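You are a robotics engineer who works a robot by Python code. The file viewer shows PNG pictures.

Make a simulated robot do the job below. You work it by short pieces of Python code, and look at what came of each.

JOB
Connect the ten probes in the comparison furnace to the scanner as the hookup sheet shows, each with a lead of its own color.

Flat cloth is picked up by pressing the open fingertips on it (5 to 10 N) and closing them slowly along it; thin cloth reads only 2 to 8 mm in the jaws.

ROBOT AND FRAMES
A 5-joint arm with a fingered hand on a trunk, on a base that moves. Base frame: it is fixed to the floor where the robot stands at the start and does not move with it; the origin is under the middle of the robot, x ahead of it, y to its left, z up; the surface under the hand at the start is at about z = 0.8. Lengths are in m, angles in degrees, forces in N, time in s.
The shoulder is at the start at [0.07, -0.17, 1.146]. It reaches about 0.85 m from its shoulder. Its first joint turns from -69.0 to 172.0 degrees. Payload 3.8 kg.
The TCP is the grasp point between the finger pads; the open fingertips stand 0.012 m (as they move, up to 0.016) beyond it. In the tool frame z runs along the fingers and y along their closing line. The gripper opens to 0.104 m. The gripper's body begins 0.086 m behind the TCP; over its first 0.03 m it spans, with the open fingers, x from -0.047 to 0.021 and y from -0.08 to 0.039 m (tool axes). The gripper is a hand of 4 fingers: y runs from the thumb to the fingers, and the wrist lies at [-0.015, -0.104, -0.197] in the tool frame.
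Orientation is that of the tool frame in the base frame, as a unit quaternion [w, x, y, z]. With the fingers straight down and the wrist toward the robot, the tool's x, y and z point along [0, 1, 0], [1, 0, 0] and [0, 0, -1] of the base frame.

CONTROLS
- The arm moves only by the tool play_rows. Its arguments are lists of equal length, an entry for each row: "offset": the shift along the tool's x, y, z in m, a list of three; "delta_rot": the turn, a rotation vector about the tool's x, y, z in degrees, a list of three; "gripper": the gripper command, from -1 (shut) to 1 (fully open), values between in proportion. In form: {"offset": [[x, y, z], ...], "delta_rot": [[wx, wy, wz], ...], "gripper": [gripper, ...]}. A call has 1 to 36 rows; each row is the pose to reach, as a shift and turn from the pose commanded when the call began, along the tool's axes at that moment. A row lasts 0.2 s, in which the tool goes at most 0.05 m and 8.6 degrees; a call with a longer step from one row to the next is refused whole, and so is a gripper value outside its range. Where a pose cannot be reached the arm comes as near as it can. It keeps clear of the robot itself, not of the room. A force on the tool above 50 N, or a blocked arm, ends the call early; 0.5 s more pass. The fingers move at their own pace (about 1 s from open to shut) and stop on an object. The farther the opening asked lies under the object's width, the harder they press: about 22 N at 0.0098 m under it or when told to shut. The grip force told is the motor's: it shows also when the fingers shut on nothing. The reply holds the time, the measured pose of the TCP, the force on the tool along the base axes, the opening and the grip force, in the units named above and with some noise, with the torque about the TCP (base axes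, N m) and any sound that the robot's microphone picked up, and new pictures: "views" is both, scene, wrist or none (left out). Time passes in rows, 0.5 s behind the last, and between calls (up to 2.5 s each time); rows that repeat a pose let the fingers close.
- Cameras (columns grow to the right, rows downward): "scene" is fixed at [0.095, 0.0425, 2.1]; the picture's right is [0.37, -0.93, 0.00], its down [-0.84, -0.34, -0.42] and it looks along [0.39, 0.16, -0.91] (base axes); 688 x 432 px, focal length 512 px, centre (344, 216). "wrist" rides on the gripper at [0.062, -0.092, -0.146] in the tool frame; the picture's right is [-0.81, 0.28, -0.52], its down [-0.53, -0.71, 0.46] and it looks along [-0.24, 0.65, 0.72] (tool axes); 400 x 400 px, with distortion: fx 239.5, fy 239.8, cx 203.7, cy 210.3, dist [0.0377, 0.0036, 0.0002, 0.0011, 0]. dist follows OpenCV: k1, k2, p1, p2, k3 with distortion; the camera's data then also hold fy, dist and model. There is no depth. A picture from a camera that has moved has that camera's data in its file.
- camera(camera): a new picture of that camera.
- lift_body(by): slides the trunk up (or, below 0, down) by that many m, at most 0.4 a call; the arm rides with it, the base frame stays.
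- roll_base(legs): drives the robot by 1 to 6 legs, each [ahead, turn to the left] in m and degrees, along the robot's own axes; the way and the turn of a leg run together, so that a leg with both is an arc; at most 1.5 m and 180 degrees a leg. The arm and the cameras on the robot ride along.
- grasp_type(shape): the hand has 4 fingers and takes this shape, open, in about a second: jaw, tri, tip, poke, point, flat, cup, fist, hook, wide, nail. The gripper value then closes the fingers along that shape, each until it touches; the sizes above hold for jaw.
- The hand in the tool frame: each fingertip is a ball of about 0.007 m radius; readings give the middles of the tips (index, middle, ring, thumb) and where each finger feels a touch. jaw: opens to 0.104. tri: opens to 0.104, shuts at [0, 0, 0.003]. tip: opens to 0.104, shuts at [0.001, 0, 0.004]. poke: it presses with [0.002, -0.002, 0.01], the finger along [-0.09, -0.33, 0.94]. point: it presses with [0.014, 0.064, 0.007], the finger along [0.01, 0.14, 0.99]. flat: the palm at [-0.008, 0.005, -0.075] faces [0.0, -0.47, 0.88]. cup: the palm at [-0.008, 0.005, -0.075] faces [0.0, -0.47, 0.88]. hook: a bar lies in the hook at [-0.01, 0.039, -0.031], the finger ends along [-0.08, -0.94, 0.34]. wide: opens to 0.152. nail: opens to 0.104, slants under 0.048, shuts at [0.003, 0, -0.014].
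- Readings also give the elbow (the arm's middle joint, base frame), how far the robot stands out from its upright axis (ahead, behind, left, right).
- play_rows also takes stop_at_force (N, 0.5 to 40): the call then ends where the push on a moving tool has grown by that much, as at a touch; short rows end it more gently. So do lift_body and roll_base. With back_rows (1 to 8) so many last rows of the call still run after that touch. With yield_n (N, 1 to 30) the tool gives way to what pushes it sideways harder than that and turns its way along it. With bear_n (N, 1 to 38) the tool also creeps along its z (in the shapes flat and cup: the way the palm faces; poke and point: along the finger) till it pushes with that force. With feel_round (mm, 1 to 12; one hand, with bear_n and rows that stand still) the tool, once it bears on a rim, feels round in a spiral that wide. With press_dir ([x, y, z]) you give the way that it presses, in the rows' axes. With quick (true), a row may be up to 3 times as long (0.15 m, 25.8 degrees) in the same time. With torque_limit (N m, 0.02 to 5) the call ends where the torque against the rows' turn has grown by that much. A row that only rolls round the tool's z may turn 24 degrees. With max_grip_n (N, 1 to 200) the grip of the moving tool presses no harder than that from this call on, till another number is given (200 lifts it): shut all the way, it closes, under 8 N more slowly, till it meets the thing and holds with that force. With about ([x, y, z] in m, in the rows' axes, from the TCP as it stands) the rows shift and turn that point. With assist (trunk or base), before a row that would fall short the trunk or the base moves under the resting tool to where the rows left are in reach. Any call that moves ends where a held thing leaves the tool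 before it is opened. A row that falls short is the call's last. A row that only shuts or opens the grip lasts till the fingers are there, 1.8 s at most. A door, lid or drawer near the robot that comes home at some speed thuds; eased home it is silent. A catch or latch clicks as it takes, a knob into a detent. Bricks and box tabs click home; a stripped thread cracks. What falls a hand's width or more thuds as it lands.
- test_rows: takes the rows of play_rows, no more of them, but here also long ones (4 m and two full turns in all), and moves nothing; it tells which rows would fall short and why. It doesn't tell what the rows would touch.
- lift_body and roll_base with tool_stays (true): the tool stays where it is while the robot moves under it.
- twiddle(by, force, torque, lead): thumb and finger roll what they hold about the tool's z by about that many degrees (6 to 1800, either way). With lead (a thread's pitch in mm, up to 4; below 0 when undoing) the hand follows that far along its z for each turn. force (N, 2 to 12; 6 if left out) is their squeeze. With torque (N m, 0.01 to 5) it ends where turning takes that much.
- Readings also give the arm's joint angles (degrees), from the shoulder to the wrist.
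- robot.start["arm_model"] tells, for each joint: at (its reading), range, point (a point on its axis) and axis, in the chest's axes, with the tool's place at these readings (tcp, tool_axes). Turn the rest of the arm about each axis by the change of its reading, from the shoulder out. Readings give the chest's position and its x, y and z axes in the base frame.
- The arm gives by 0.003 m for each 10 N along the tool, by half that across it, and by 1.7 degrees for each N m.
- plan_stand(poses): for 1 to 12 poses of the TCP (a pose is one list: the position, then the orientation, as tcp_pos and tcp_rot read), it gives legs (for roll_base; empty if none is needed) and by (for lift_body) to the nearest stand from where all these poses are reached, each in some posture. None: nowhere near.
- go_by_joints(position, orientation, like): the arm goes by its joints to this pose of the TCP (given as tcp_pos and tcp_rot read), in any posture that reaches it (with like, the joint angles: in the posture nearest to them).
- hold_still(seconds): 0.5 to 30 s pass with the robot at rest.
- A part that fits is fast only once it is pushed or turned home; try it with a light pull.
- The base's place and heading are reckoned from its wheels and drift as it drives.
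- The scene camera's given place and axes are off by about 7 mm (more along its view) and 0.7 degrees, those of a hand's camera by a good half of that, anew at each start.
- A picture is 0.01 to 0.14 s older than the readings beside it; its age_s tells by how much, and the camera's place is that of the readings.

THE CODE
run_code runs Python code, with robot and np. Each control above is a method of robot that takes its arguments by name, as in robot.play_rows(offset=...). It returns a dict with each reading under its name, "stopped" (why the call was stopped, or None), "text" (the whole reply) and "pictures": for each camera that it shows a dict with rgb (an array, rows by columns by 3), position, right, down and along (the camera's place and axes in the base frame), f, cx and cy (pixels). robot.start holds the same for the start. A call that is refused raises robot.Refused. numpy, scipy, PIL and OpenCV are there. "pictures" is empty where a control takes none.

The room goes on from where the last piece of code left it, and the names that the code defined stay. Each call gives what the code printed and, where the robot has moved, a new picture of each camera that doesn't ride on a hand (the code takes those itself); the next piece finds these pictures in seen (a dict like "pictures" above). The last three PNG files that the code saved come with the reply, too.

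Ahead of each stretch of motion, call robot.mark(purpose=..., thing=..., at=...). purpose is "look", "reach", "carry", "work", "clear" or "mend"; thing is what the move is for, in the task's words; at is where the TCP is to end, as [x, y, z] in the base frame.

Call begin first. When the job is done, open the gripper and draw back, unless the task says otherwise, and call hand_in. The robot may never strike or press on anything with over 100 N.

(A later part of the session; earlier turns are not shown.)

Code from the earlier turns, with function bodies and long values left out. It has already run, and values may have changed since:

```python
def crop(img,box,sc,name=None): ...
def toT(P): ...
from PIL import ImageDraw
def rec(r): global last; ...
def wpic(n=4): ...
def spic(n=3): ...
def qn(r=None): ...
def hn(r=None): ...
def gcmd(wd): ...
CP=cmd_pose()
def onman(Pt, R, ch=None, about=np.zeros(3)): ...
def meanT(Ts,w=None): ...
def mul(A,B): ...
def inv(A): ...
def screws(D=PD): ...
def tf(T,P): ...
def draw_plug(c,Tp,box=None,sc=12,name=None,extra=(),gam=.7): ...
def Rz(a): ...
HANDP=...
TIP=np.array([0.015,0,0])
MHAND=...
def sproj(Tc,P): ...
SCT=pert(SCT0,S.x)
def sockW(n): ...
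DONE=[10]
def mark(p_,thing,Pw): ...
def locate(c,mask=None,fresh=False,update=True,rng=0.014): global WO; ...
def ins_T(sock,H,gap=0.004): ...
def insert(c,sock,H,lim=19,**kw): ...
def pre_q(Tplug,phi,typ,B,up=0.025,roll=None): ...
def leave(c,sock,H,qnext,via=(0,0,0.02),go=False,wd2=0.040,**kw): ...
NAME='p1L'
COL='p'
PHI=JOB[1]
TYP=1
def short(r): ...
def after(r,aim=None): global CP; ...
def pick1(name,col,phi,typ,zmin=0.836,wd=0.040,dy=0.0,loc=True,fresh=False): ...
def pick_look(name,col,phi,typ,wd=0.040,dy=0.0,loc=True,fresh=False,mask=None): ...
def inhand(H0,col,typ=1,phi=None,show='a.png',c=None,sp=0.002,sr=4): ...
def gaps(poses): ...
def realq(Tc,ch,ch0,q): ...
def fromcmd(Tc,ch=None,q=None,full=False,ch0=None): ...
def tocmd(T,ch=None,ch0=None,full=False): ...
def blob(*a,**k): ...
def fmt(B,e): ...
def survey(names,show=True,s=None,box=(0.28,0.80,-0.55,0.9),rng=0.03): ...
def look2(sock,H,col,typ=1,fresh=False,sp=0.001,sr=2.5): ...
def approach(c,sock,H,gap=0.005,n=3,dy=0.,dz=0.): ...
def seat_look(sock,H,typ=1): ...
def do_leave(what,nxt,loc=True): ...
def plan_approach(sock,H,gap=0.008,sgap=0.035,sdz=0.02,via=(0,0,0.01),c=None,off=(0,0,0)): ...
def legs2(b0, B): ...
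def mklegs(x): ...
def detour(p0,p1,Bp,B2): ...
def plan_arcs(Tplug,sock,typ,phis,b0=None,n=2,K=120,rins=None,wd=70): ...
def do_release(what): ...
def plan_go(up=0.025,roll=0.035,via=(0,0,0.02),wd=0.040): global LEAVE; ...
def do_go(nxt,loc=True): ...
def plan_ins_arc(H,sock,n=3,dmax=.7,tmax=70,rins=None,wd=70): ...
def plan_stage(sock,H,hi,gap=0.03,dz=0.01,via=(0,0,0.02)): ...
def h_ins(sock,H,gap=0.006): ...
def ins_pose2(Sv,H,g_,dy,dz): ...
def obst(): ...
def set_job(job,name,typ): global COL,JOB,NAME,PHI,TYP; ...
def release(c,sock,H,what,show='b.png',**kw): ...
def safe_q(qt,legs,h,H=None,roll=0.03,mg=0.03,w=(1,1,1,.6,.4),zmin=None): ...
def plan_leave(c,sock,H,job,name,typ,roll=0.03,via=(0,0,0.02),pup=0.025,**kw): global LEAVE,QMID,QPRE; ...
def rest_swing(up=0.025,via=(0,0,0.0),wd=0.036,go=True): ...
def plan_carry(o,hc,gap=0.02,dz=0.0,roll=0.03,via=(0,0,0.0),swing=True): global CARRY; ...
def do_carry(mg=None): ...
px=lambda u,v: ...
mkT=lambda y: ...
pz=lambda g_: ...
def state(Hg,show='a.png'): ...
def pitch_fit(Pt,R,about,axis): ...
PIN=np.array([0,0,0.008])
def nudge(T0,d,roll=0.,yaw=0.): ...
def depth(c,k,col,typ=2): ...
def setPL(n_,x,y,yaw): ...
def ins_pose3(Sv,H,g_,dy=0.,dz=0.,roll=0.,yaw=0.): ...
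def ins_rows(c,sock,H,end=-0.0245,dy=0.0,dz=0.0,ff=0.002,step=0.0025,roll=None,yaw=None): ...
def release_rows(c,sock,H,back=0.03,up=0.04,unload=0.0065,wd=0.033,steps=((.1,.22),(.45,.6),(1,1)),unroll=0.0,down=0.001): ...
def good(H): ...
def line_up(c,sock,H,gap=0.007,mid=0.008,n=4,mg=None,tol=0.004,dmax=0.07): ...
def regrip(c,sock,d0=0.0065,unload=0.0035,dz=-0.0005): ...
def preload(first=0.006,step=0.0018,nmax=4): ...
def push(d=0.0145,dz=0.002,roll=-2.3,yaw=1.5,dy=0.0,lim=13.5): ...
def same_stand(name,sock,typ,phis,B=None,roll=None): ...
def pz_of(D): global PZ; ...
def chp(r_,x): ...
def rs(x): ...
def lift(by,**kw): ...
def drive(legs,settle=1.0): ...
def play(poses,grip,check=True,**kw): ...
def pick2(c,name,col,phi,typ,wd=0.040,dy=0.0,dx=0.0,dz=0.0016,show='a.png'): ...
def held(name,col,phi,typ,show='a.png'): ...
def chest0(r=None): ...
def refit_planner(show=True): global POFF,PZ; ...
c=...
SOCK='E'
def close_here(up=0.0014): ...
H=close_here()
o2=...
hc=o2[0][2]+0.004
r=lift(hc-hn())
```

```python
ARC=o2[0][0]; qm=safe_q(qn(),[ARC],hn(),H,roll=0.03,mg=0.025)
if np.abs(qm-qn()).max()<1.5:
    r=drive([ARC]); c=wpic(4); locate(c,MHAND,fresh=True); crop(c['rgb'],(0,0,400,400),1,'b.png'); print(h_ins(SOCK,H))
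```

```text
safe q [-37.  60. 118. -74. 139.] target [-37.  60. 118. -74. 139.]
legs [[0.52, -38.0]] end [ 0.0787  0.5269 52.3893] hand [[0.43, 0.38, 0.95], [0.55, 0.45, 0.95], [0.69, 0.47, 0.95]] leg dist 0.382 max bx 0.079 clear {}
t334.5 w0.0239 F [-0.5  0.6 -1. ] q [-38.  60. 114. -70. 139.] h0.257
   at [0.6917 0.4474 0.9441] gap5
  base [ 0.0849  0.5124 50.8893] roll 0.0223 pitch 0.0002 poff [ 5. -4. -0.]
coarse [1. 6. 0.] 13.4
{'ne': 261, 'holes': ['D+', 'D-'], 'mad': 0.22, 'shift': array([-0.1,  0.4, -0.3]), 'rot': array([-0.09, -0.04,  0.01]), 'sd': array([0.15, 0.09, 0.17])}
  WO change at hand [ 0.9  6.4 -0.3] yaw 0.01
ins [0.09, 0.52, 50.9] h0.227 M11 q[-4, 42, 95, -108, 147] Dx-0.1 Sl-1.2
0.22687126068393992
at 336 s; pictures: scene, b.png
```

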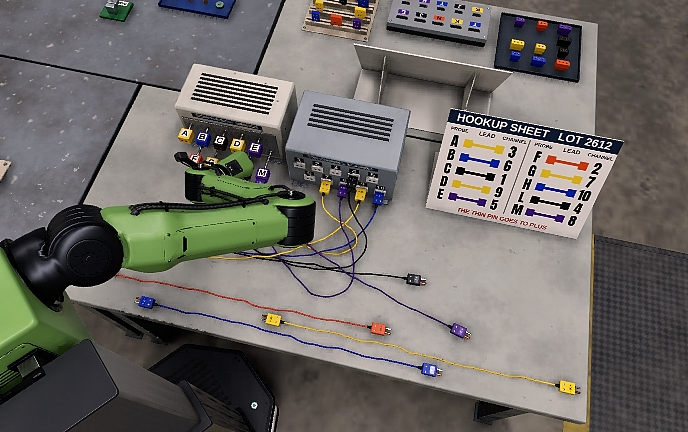

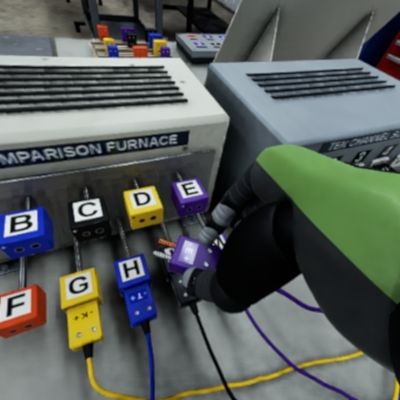

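```python
r=lift(0.233-hn()); P_=plan_approach(SOCK,H,gap=0.007,sgap=0.018,sdz=0.004,via=(0,0,0.0),off=(-0.002,-0.002,-0.001))
r=play(P_,-1,max_grip_n=200); print('grip',r['finger_force']); c,H2=look2(SOCK,H,COL,1)
```

```text
t336.8 w0.0239 F [-1.3 -0.1  0.3] q [-37.  60. 114. -70. 139.] h0.233
   at [0.694  0.454  0.9194] gap5 err [ 1.4  0.1 -0.7]
rows 11 [ -36.   41.   97. -109.  139.] [ -7.  59. 114. -71. 150.] end rot [-0.13 -0.08 -0.02] {'probeU': (0.013, 12, 10), 'probeL': (0.046, 12, 10), 'plugs': (0.052, 1, 10)} gaps [5, 6, 6, 6, 6, 5, 4]
  path [[0.695, 0.453, 0.92], [0.699, 0.448, 0.919], [0.703, 0.443, 0.918], [0.707, 0.437, 0.918], [0.712, 0.431, 0.918], [0.722, 0.43, 0.915], [0.722, 0.43, 0.915]] every row is in reach
t339.9 w0.0229 F [-0.9 -0.8 -0.6] q [  -8.   41.   97. -108.  150.] h0.233
   at [0.7179 0.4268 0.9125] gap12 err [-6.3 -5.2 -3.4]
grip 22.4
{'ne': 266, 'holes': ['D+'], 'mad': 0.33, 'shift': array([-1.3,  0.7, -0.9]), 'rot': array([-0.01, -0.18,  0.16]), 'sd': array([0.07, 0.06, 0.19])}
  WO change at hand [-1.3  0.7 -0.9] yaw 0.16
in-hand offset [-2.3  1.   3. ] rot [1.51 1.81 0.19] {'n': 27, 'ns': 2, 'rms': 0.26} tips in plug frame [[-21.6, -18.8, 3.0], [-22.0, 14.7, 3.1]]
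old H pins [-12.   -1.6  -2.3] rot [-0.29 -0.24 -0.14]
new H pins [-12.4   0.2   1.2] rot [ 1.17  1.26 -0.88]
square at end [1.38 0.84 0.21] h [np.float64(0.207)] now 0.233
at 340 s; pictures: scene, a.png
```

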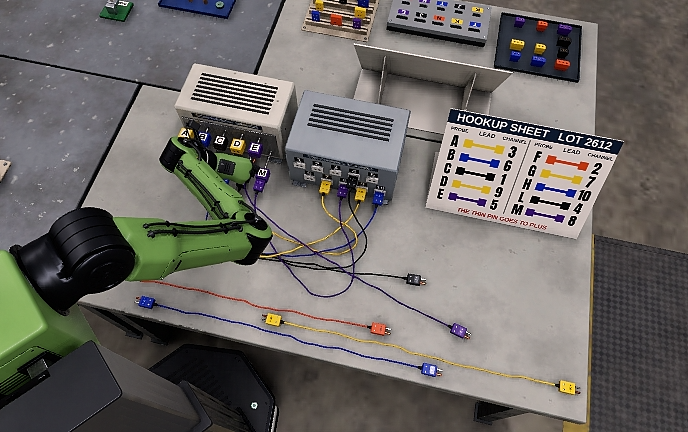

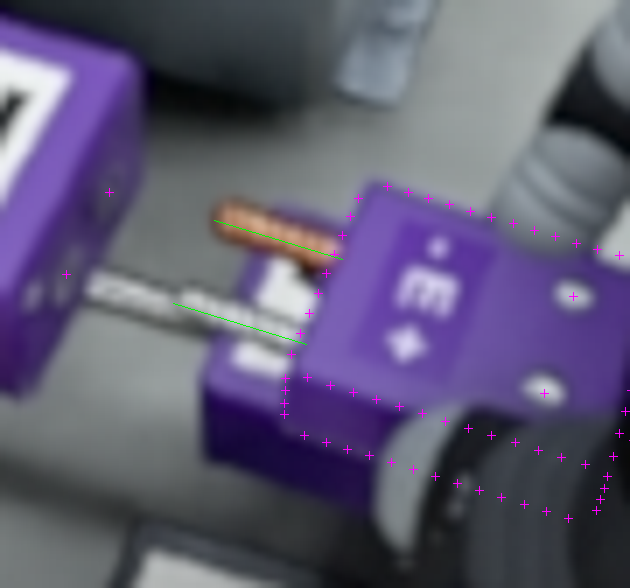

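```python
H=meanT([H,H2]); mark('work','purple plug into probe E',ins_T(SOCK,H,0)[0])
r=insert(c,SOCK,H,end=-0.0255,lim=20); print(r['finger_force'],toT(r['ft_torque']).round(2)); c=seat_look(SOCK,H); depth(c,SOCK,COL,1)
if 'snap' in str(r.get('heard')):
    DONE.append(SOCK); survey({'p2R':(0.445,-0.2,-100),'k2R':None,'rR':None,'b2R':None,'y3R':None,'y3L':None,'b2L':None},rng=0.04)
```

```text
t343.3 STOPPED: stopped in row 13: the held thing left the tool; the commanded pose is now the measured one w0.0036 F [ 0.1 -0.  -0.5] q [  -3.   42.   90. -104.  146.] h0.235
    stopped in row 13 : the held thing left the tool; the commanded pose is now the measured one
   at [0.7515 0.4284 0.9144] gap12 err [-9.  -4.5 -3.4]
F [ 0.1 -0.  -0.5] cmd gap [ 0.0231 -0.0013  0.0025]
0.1 [-0.01 -0.03  0.  ]
{'ne': 239, 'holes': [], 'mad': 0.37, 'shift': array([-0. , -0.5, -1. ]), 'rot': array([ 0.34, -0.56,  0.1 ]), 'sd': array([0.07, 0.05, 0.18])}
  WO change at hand [-0.  -0.5 -1. ] yaw 0.10
tool-based pins [23.2  0.3  1.5]
depth in E 13.8 mm rms 0.34 n 18
at 343 s; pictures: scene, b.png
```

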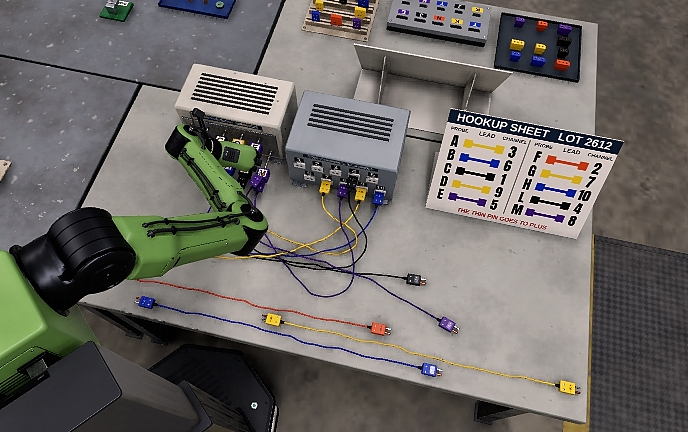

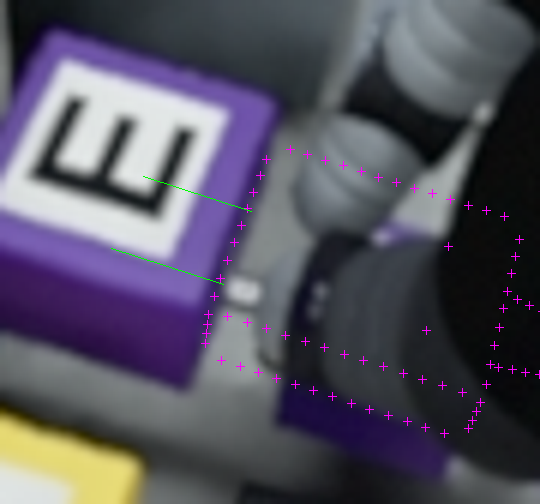

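```python
print(last['text'][-300:]); c=wpic(6); crop(255*(c['rgb']/255)**.8,(0,0,400,400),3,'b.png'); crop(spic(4),(170,120,330,270),7,'a.png')
```

```text
117, 0.519, 59.1]
stands out: [0.441, 0.272, 0.31, 0.603]
chest position: [0.0378, 0.5081, 1.3829]
chest axes: [[0.5084, 0.8611, -0.0003], [-0.8609, 0.5083, 0.0222], [0.0193, -0.0111, 0.9998]]
stops so far: 2
stopped in row 13: the held thing left the tool; the commanded pose is now the measured one
at 343 s; pictures: b.png, a.png
```

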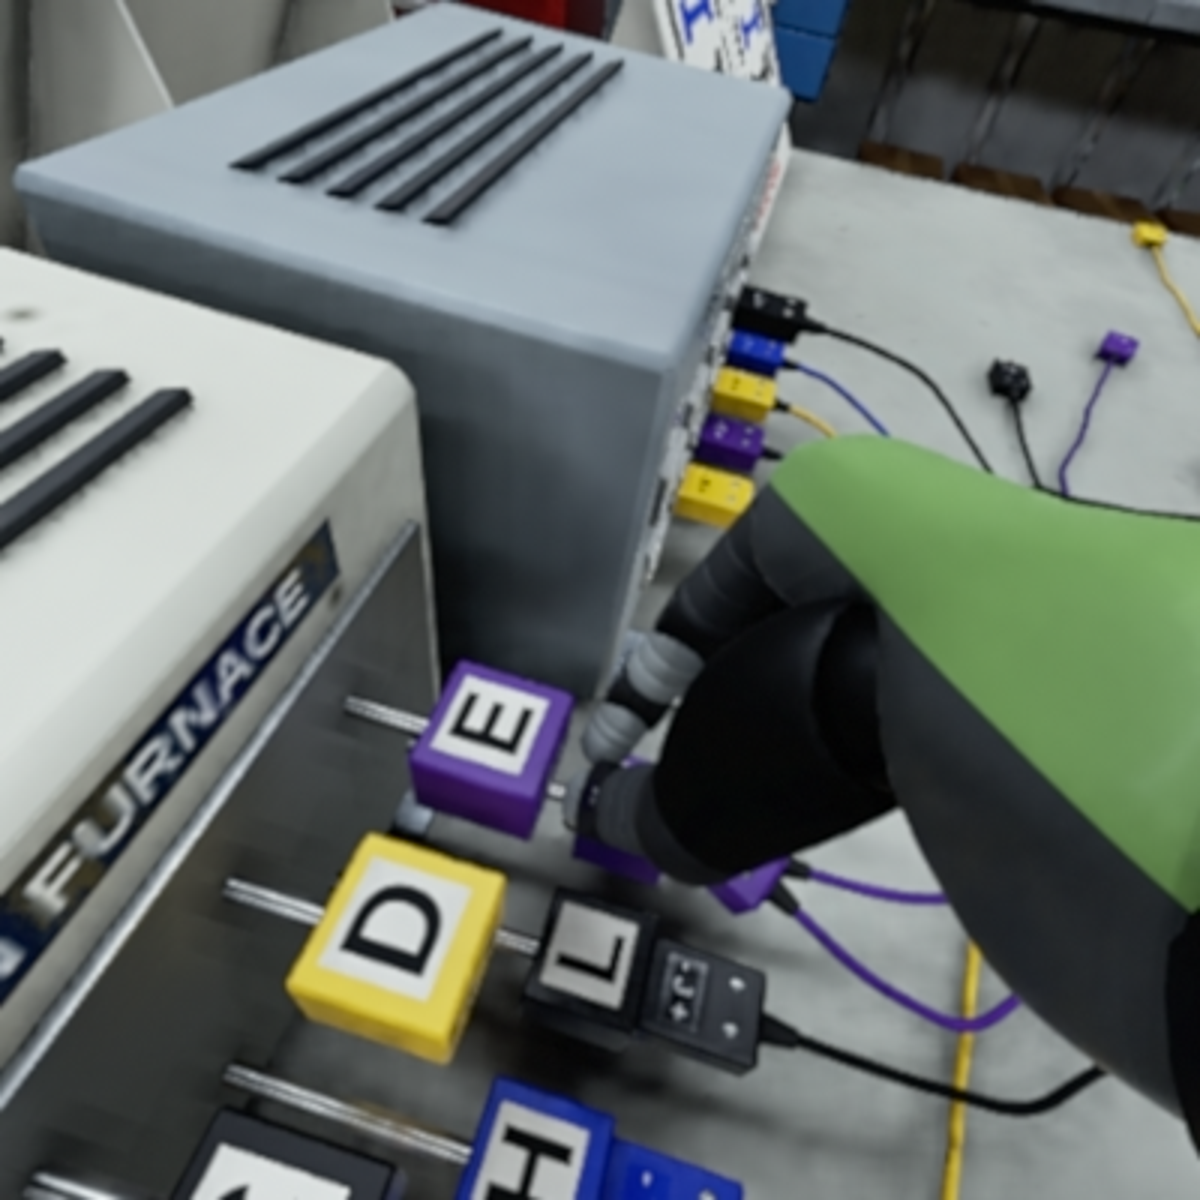

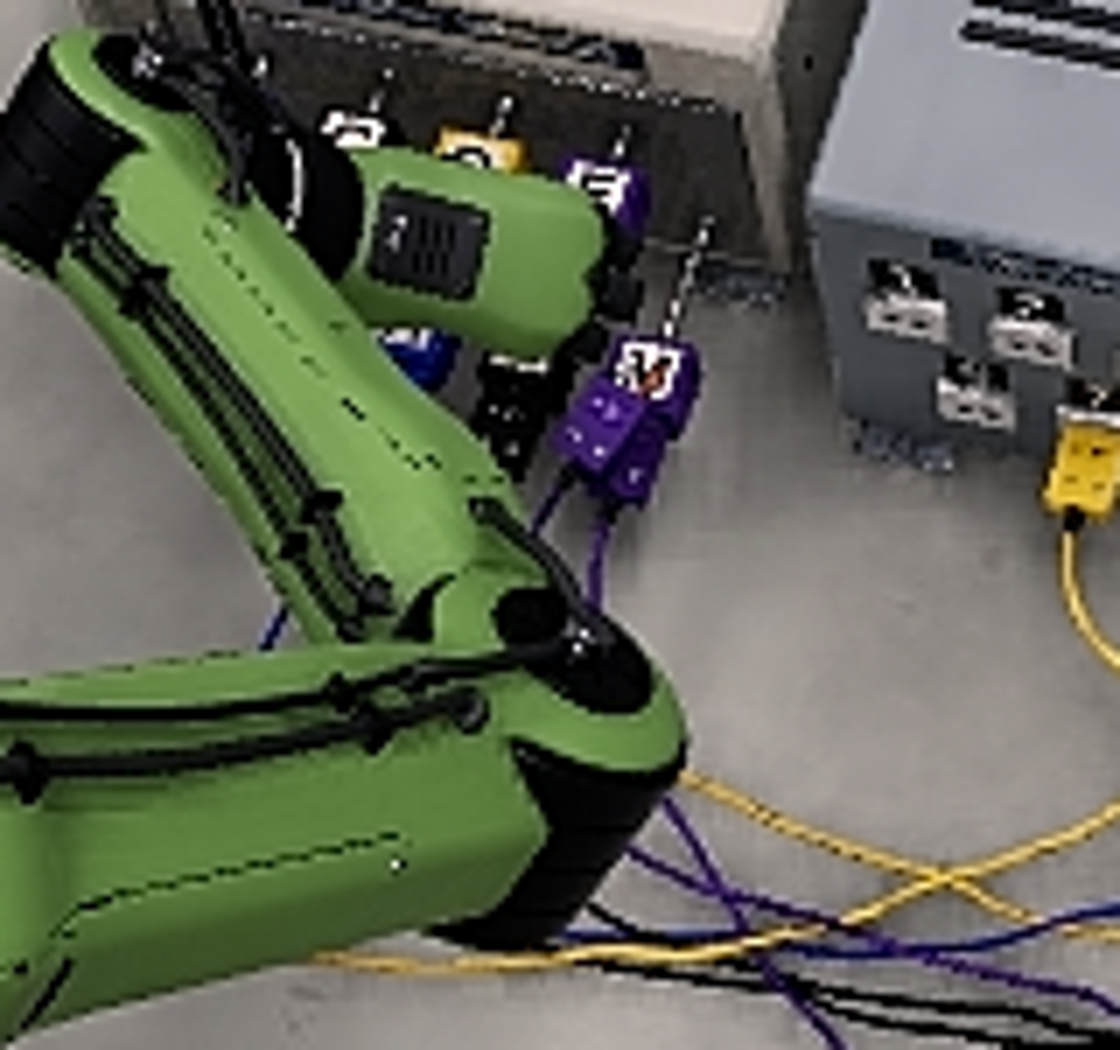

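```python
import inspect, time, types
fs=[(k,v) for k,v in globals().items() if isinstance(v,types.FunctionType)]
import linecache
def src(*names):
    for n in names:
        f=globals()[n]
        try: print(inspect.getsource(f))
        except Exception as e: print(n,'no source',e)
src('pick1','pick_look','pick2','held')
print([k for k,v in fs][:60])
```

```text
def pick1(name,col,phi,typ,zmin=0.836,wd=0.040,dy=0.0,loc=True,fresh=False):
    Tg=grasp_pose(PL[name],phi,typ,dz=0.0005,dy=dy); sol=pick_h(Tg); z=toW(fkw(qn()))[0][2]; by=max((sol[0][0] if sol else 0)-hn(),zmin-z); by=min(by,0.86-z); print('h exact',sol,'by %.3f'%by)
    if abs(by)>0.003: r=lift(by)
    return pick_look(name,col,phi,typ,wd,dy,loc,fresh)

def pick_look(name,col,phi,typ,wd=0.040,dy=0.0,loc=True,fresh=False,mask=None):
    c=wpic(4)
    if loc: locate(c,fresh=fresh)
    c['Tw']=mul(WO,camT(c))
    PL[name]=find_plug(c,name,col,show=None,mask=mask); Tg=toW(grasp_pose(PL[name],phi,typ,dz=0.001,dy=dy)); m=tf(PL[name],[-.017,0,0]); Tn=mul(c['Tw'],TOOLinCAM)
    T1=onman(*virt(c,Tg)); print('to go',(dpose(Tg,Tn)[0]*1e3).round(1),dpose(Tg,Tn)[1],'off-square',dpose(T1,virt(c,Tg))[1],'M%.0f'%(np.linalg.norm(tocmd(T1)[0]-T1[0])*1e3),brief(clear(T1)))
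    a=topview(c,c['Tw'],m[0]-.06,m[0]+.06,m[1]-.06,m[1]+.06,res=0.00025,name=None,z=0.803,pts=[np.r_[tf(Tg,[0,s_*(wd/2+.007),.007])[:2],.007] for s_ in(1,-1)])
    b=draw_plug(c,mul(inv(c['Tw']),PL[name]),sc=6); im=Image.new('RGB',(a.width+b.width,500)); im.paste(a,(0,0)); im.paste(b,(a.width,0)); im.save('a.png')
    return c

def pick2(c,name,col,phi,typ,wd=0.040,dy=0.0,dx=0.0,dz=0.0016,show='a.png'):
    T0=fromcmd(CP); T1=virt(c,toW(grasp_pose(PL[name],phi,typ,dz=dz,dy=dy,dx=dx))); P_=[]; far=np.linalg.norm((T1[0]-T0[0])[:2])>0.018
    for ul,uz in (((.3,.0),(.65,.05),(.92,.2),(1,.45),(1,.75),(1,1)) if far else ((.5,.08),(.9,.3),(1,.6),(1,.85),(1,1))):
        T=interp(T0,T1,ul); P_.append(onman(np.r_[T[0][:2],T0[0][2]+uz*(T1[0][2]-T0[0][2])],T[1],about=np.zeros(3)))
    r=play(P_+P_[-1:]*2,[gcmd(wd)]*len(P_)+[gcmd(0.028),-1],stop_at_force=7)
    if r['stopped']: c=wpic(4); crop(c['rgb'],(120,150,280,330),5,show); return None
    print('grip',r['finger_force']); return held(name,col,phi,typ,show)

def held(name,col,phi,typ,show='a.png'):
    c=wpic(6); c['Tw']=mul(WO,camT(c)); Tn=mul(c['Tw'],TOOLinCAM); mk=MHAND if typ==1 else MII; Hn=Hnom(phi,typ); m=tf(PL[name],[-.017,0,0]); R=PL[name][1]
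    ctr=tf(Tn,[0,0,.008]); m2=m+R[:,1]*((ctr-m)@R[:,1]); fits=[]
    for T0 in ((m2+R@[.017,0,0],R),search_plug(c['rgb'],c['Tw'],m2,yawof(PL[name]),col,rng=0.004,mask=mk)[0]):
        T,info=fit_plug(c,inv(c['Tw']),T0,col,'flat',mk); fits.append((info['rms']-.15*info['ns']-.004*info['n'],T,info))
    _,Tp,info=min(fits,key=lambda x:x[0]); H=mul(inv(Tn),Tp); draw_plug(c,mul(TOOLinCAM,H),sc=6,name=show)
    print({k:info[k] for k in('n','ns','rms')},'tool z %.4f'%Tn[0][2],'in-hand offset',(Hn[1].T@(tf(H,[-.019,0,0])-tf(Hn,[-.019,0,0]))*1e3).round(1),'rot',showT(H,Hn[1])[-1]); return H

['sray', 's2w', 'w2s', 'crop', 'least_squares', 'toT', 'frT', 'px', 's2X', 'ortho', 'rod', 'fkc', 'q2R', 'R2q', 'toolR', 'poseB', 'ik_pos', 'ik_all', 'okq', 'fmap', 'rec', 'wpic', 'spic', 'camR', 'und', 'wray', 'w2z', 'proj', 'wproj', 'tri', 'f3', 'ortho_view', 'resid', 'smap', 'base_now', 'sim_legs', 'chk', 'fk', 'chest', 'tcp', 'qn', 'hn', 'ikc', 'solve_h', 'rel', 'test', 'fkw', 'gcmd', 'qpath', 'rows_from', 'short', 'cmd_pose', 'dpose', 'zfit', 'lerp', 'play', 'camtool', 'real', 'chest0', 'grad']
at 343 s; pictures: none, as the robot has not moved
```

```python
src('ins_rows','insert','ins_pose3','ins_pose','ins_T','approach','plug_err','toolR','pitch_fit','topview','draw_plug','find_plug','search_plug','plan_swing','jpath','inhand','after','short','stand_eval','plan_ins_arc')
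c=wpic(6); s=spic(4)
crop(c['rgb'],(0,0,400,400),3,'a.png'); crop(s,(0,0,688,432),2,'b.png')
```

```text
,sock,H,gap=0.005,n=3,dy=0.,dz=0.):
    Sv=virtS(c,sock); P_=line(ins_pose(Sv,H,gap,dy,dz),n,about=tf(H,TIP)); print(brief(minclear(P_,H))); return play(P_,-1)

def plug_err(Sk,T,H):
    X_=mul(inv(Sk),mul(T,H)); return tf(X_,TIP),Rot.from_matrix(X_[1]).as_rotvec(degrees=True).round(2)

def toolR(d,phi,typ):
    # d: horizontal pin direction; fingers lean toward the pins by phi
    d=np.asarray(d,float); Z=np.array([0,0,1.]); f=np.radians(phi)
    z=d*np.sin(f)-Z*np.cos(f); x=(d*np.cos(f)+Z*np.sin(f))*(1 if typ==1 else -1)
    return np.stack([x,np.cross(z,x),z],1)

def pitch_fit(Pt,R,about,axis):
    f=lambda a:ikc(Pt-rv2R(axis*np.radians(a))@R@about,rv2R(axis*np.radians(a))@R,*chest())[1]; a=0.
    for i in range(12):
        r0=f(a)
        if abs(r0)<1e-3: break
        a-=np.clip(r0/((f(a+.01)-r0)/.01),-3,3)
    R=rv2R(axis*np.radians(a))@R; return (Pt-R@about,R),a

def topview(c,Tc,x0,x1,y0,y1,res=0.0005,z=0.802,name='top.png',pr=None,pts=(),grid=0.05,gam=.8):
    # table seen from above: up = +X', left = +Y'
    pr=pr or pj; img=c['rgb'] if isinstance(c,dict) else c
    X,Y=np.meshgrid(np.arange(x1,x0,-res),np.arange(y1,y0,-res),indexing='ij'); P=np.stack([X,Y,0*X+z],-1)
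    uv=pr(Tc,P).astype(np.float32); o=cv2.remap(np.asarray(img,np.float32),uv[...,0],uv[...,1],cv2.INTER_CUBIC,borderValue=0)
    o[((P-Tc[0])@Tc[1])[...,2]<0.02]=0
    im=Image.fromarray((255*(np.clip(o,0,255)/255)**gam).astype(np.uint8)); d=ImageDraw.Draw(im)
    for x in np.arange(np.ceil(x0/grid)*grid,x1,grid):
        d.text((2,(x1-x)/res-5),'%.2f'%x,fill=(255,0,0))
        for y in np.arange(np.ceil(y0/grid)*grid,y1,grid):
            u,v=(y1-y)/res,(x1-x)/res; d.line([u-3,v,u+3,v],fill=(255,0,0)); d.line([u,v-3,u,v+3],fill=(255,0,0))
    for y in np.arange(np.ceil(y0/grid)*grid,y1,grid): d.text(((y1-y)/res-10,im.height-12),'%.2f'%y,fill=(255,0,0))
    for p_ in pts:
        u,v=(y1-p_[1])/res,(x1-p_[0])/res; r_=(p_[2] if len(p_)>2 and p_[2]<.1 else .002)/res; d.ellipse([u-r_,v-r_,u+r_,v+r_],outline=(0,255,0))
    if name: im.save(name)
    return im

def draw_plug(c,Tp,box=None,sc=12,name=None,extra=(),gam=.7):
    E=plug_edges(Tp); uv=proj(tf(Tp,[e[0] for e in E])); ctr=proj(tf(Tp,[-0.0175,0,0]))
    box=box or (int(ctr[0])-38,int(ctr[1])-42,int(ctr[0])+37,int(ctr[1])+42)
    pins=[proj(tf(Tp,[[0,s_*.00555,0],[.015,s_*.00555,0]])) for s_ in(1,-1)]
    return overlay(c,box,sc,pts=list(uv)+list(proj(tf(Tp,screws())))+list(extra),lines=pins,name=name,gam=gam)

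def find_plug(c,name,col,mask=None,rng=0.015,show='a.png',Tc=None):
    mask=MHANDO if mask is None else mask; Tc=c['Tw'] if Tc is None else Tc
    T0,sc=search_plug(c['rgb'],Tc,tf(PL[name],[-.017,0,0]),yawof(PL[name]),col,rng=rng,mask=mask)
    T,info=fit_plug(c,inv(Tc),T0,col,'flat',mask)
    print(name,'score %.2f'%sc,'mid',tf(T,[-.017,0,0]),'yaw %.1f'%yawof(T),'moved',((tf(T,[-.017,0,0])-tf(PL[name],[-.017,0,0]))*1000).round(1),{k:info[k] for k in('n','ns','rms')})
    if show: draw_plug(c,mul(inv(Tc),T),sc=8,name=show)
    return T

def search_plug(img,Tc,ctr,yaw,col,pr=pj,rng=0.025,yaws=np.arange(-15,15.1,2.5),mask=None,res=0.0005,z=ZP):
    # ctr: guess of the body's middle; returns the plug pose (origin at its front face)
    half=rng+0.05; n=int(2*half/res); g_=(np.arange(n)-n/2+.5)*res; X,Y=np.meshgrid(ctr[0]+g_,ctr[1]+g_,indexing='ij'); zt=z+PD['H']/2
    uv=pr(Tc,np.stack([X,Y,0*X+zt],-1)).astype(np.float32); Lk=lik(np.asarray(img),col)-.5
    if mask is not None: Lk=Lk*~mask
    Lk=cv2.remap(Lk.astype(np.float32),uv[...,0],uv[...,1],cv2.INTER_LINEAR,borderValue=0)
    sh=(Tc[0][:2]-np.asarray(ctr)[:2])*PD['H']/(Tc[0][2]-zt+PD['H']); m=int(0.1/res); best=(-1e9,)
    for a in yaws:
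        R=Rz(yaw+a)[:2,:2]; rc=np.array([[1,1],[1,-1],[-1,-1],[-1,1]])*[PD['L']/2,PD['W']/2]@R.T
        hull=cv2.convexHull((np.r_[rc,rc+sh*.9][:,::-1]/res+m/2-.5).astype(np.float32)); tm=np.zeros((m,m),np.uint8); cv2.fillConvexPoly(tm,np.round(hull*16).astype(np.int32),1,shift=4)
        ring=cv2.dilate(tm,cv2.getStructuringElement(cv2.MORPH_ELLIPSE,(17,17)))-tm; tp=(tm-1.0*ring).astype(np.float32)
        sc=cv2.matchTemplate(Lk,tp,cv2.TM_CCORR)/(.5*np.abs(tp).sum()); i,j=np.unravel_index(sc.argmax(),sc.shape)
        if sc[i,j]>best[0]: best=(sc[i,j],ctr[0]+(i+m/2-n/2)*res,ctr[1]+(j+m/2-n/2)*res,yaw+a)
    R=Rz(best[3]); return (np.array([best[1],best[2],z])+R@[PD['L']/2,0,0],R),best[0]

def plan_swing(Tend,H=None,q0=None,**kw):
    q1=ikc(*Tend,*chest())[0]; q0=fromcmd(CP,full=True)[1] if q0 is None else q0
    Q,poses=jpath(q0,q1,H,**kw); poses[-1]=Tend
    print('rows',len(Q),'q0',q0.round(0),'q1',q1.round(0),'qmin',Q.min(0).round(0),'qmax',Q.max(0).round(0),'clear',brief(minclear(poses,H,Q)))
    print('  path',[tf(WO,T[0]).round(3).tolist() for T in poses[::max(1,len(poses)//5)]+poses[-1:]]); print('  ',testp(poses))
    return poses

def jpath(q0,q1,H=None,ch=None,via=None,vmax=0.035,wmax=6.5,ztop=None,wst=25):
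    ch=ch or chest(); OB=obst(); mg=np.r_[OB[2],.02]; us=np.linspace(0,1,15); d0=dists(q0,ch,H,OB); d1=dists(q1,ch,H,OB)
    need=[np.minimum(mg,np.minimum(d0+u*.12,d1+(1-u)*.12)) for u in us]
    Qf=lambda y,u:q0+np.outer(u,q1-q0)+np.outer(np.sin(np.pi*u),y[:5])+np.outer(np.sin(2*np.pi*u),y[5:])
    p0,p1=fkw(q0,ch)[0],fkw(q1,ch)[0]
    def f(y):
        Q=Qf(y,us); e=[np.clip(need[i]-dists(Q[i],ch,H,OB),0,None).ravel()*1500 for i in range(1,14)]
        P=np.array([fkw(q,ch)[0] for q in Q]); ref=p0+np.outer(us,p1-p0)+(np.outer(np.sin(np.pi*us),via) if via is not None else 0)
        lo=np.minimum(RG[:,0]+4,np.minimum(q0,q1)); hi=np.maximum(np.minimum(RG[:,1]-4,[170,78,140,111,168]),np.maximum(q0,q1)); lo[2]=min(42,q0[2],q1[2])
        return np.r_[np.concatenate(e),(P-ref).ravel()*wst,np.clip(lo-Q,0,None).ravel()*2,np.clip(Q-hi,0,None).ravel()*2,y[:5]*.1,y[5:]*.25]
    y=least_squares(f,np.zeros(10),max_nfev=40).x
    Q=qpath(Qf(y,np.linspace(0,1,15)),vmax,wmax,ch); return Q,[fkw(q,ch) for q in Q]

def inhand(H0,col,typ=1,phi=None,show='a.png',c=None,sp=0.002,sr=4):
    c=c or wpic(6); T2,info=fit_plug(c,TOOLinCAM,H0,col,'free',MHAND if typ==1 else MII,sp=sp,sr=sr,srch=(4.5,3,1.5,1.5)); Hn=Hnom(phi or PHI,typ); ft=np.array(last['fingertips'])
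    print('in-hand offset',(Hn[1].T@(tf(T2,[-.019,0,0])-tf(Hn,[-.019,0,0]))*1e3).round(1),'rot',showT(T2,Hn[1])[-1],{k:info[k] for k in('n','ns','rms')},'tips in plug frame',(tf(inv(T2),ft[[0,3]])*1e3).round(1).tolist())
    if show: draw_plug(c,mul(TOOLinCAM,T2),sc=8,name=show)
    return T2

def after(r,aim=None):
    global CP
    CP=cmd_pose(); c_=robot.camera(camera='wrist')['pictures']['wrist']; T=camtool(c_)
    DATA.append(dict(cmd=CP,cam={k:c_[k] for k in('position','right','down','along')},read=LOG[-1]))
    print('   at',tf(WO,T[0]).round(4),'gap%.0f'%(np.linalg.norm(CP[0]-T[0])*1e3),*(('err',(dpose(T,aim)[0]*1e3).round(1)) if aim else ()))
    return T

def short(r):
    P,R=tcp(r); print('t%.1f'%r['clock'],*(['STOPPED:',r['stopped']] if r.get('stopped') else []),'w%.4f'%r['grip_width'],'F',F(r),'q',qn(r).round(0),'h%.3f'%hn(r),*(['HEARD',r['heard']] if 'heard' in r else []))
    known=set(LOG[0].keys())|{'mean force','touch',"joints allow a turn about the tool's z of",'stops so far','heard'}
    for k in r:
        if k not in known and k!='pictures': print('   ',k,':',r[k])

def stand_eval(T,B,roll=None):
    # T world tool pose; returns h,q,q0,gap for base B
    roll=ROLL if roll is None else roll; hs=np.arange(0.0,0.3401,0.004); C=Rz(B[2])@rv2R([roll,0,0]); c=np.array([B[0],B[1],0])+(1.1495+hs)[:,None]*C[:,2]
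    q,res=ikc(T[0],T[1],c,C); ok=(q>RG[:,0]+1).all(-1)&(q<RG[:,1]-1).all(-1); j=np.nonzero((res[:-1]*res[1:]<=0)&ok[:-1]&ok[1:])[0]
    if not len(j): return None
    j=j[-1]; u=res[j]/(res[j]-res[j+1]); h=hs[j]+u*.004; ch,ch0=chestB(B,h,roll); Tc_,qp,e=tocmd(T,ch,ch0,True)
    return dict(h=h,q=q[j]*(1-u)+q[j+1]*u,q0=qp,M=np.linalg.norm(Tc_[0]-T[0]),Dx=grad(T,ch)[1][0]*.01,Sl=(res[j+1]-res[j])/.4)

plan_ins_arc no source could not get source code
at 343 s; pictures: a.png, b.png
```

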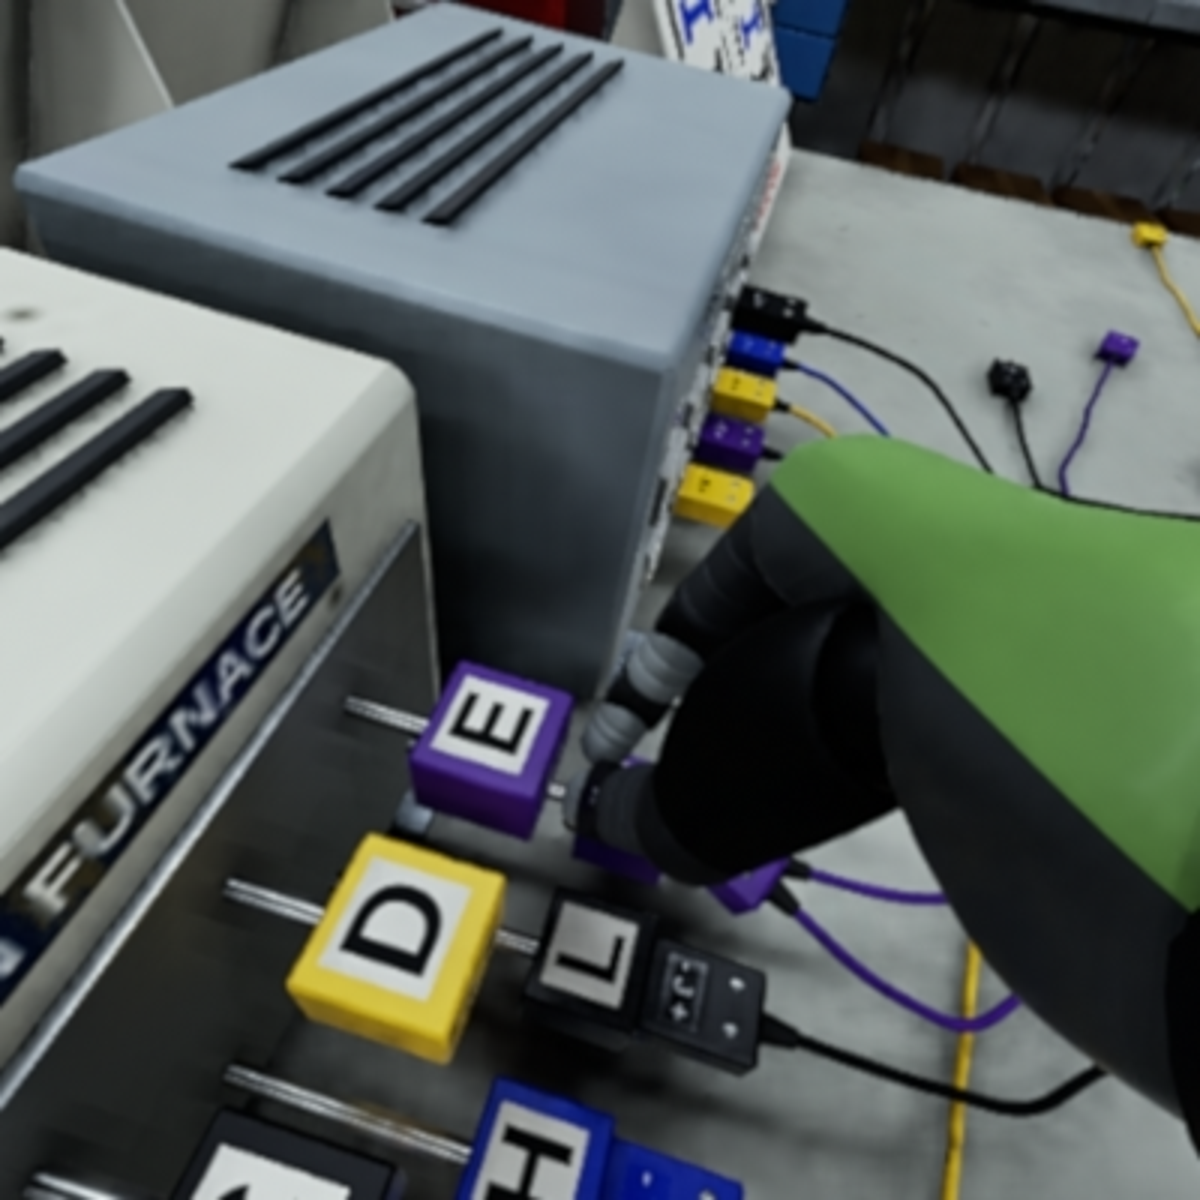

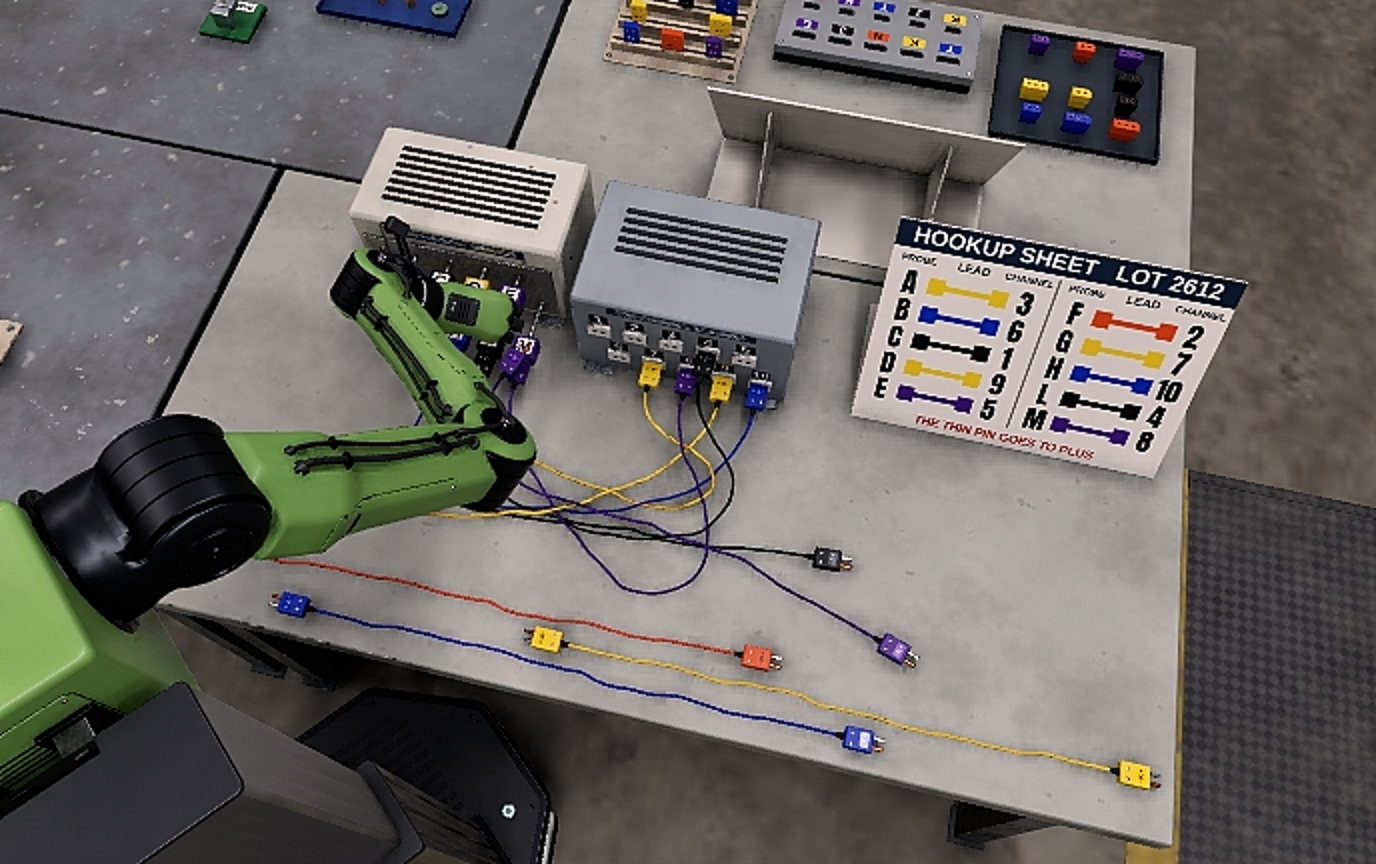

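```python
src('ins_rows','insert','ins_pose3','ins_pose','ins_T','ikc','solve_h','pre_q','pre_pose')
s=spic(10); crop(s,(235,150,285,210),16,'a.png')
print(last['fingertips'],PIN,TIP,HANDP.shape)
print(np.round(HANDP,3))
```

```text
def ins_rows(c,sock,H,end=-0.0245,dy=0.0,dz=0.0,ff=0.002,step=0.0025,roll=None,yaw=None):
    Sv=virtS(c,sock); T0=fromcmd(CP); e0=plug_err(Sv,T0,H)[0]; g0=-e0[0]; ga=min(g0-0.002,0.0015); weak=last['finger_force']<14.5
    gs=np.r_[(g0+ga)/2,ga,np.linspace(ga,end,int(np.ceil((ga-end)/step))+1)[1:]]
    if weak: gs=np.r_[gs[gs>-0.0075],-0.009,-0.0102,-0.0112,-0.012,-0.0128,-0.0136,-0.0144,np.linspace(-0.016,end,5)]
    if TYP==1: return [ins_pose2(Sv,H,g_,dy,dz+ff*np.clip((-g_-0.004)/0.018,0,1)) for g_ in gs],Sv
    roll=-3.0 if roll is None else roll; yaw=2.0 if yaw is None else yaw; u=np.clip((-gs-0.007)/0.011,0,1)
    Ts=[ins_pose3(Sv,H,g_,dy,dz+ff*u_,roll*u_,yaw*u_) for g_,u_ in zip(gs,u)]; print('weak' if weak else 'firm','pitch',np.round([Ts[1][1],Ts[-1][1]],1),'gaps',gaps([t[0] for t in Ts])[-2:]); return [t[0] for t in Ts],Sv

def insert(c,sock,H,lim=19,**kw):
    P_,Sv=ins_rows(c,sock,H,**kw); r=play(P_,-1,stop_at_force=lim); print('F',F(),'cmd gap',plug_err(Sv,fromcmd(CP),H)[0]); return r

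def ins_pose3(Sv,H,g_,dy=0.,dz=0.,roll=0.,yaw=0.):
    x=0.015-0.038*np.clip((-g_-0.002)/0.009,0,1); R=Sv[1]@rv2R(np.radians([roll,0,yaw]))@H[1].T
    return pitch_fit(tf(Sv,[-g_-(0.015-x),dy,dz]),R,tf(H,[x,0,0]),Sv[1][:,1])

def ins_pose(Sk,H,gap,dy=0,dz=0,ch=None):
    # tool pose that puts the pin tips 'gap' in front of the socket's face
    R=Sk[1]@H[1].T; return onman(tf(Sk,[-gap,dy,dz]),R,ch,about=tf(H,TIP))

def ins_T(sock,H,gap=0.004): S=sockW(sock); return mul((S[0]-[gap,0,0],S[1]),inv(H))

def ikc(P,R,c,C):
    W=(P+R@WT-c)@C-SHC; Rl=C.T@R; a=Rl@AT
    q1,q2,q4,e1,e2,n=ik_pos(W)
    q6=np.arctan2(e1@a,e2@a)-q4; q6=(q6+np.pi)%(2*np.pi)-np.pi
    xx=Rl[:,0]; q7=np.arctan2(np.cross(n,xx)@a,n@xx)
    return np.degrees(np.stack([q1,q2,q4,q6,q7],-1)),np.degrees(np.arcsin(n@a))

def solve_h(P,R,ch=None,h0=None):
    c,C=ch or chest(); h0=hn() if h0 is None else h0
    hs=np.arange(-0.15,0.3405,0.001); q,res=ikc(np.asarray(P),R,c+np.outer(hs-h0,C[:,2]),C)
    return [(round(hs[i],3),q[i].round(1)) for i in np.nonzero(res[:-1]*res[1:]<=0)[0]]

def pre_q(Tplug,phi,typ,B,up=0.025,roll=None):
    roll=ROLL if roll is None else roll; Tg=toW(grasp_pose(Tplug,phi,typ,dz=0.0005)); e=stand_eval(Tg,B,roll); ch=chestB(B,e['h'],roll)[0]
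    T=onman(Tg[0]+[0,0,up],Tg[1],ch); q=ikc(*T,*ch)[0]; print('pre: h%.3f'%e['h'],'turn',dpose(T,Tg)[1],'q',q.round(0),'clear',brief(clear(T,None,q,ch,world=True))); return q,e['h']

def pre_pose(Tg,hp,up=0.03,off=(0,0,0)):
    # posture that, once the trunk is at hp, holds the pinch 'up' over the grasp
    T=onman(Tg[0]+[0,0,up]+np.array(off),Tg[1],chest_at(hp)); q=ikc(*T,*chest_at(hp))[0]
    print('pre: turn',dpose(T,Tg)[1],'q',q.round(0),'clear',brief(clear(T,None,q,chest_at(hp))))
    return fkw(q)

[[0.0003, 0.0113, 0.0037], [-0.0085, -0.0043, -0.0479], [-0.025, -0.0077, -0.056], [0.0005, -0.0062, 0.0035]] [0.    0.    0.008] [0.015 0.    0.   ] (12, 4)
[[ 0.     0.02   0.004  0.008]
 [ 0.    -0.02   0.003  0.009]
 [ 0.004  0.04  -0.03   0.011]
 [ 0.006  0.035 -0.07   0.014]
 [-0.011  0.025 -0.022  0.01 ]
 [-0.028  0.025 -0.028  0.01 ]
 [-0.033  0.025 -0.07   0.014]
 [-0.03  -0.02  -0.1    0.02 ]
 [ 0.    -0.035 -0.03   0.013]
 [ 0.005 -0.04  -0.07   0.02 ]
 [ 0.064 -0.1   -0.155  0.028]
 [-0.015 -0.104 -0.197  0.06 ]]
at 343 s; pictures: a.png
```

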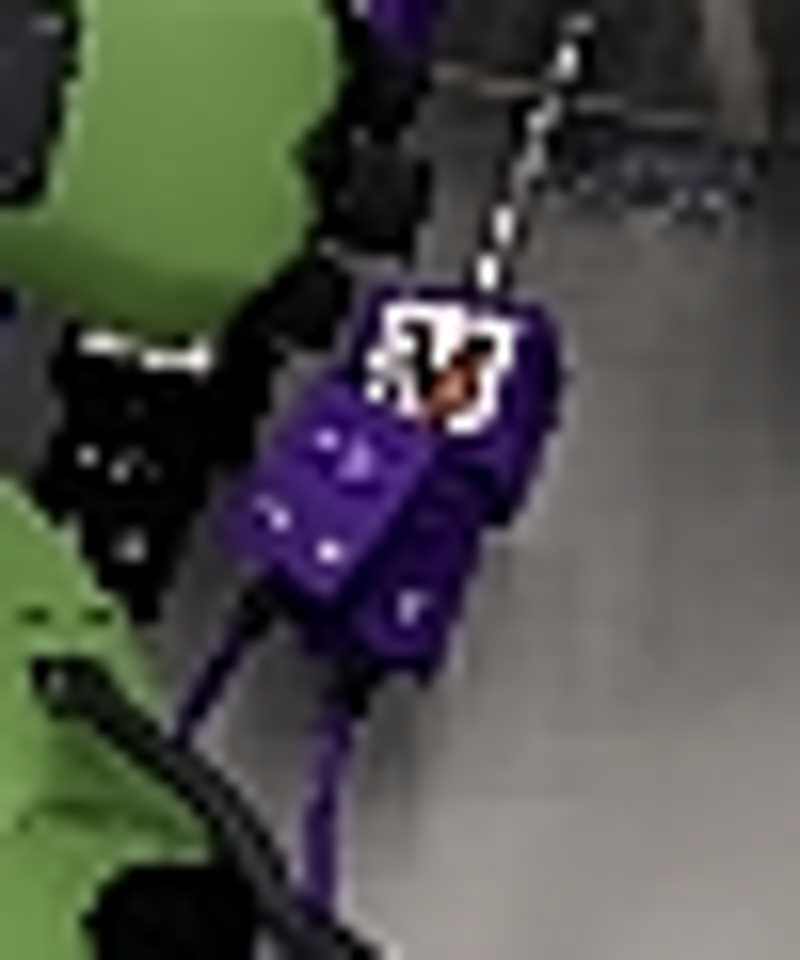

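```python
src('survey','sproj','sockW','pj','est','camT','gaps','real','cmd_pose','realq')
p=robot.camera(camera='scene')['pictures']['scene']; print({k:(v if k!='rgb' else v.shape) for k,v in p.items()})
```

```text
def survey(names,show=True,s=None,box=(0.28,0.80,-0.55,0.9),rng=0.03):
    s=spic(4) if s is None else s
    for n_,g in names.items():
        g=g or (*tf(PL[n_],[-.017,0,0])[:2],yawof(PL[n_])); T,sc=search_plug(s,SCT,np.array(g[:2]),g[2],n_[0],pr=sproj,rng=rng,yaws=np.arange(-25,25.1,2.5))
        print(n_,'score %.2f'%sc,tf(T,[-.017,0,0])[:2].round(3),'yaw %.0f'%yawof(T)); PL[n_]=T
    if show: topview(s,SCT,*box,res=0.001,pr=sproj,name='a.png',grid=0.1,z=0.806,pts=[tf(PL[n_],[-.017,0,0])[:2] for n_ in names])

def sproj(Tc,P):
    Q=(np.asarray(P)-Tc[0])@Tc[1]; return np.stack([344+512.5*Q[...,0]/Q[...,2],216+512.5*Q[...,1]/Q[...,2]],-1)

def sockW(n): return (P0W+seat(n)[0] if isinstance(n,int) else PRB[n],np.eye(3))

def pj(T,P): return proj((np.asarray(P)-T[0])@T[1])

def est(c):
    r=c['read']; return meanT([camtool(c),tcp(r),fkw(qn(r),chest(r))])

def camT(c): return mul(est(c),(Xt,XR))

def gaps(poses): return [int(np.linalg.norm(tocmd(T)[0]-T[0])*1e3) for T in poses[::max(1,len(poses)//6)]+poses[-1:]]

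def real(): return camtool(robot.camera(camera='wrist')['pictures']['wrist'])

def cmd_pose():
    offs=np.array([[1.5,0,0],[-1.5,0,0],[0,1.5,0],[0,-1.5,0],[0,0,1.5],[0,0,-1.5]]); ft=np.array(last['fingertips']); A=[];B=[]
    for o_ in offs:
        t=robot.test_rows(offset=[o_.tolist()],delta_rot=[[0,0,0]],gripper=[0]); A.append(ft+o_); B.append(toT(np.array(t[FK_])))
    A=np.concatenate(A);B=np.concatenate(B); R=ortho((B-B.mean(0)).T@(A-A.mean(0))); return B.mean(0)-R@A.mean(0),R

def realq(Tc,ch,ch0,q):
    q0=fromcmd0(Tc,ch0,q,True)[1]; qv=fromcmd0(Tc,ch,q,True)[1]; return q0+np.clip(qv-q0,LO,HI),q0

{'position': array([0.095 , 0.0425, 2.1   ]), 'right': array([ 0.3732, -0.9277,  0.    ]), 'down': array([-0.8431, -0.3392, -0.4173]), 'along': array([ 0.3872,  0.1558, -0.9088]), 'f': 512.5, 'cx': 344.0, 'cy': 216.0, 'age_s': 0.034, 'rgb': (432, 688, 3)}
at 343 s; pictures: none, as the robot has not moved
```

```python
def sback(uv,z):
    d=SCT[1]@np.array([(uv[0]-344)/512.5,(uv[1]-216)/512.5,1]); return SCT[0]+d*(z-SCT[0][2])/d[2]
f=lambda u,v:np.array([u/16+235-.5,v/16+150-.5])
SM=sockW('M'); scr=tf(SM,screws()); print(SM[0],scr, sproj(SCT,scr), f(412,605))
duv=f(412,605)-sproj(SCT,scr)[np.argmin(scr[:,1])]; print(duv)
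a=sback(f(272,517)-duv,0.864); b=sback(f(330,550)-duv,0.864); print(a,b,np.linalg.norm(a-b))
pin=sback(f(470,370)-duv,0.859); print('pin tip right',pin)
yv=(a-b)/np.linalg.norm(a-b); print('yaw',np.degrees(np.arctan2(-yv[0],yv[1])))
cs=[sback(f(*p_)-duv,0.864) for p_ in((222,528),(335,600),(435,425),(330,375))]; print(np.round(cs,4))
for yaw in(-15,):
    R=Rz(yaw); T=(np.r_[((a+b)/2)[:2],0.858]+R@[0.0256,0,0],R); print(T[0],tf(T,[-.017,0,0]))
    im=crop(s,(235,150,285,210),16); d=ImageDraw.Draw(im)
    for P in np.r_[tf(T,[[x,y,.00635] for x in(0,-.034) for y in(.0127,-.0127)]),tf(T,[[.015,.00555,0],[.015,-.00555,0]]),tf(T,screws())]:
        u,v=(sproj(SCT,P)+duv+.5-[235,150])*16; d.ellipse([u-4,v-4,u+4,v+4],outline=(0,255,0))
    im.save('a.png')
c=wpic(6); locate(c,MHAND,update=False); draw_plug(c,mul(inv(c['Tw']),T),sc=10,name='b.png')
```

```text
[0.7272 0.4037 0.845 ] [[0.7016 0.4097 0.8507]
 [0.7016 0.3977 0.8507]] [[254.8865 187.0369]
 [259.0639 187.892 ]] [260.25   187.3125]
[ 1.1861 -0.5795]
[0.7062 0.422  0.864 ] [0.7023 0.4104 0.864 ] 0.01221748706047121
pin tip right [0.744  0.3988 0.859 ]
yaw -18.79265299878677
[[0.7023 0.4297 0.864 ]
 [0.6932 0.4067 0.864 ]
 [0.7297 0.4    0.864 ]
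 [0.7351 0.4205 0.864 ]]
[0.729  0.4096 0.858 ] [0.7126 0.414  0.858 ]
{'ne': 229, 'holes': [], 'mad': 0.35, 'shift': array([ 0. , -0. , -0.9]), 'rot': array([ 0.3 , -0.42,  0.02]), 'sd': array([0.06, 0.05, 0.18])}
at 343 s; pictures: a.png, b.png
```

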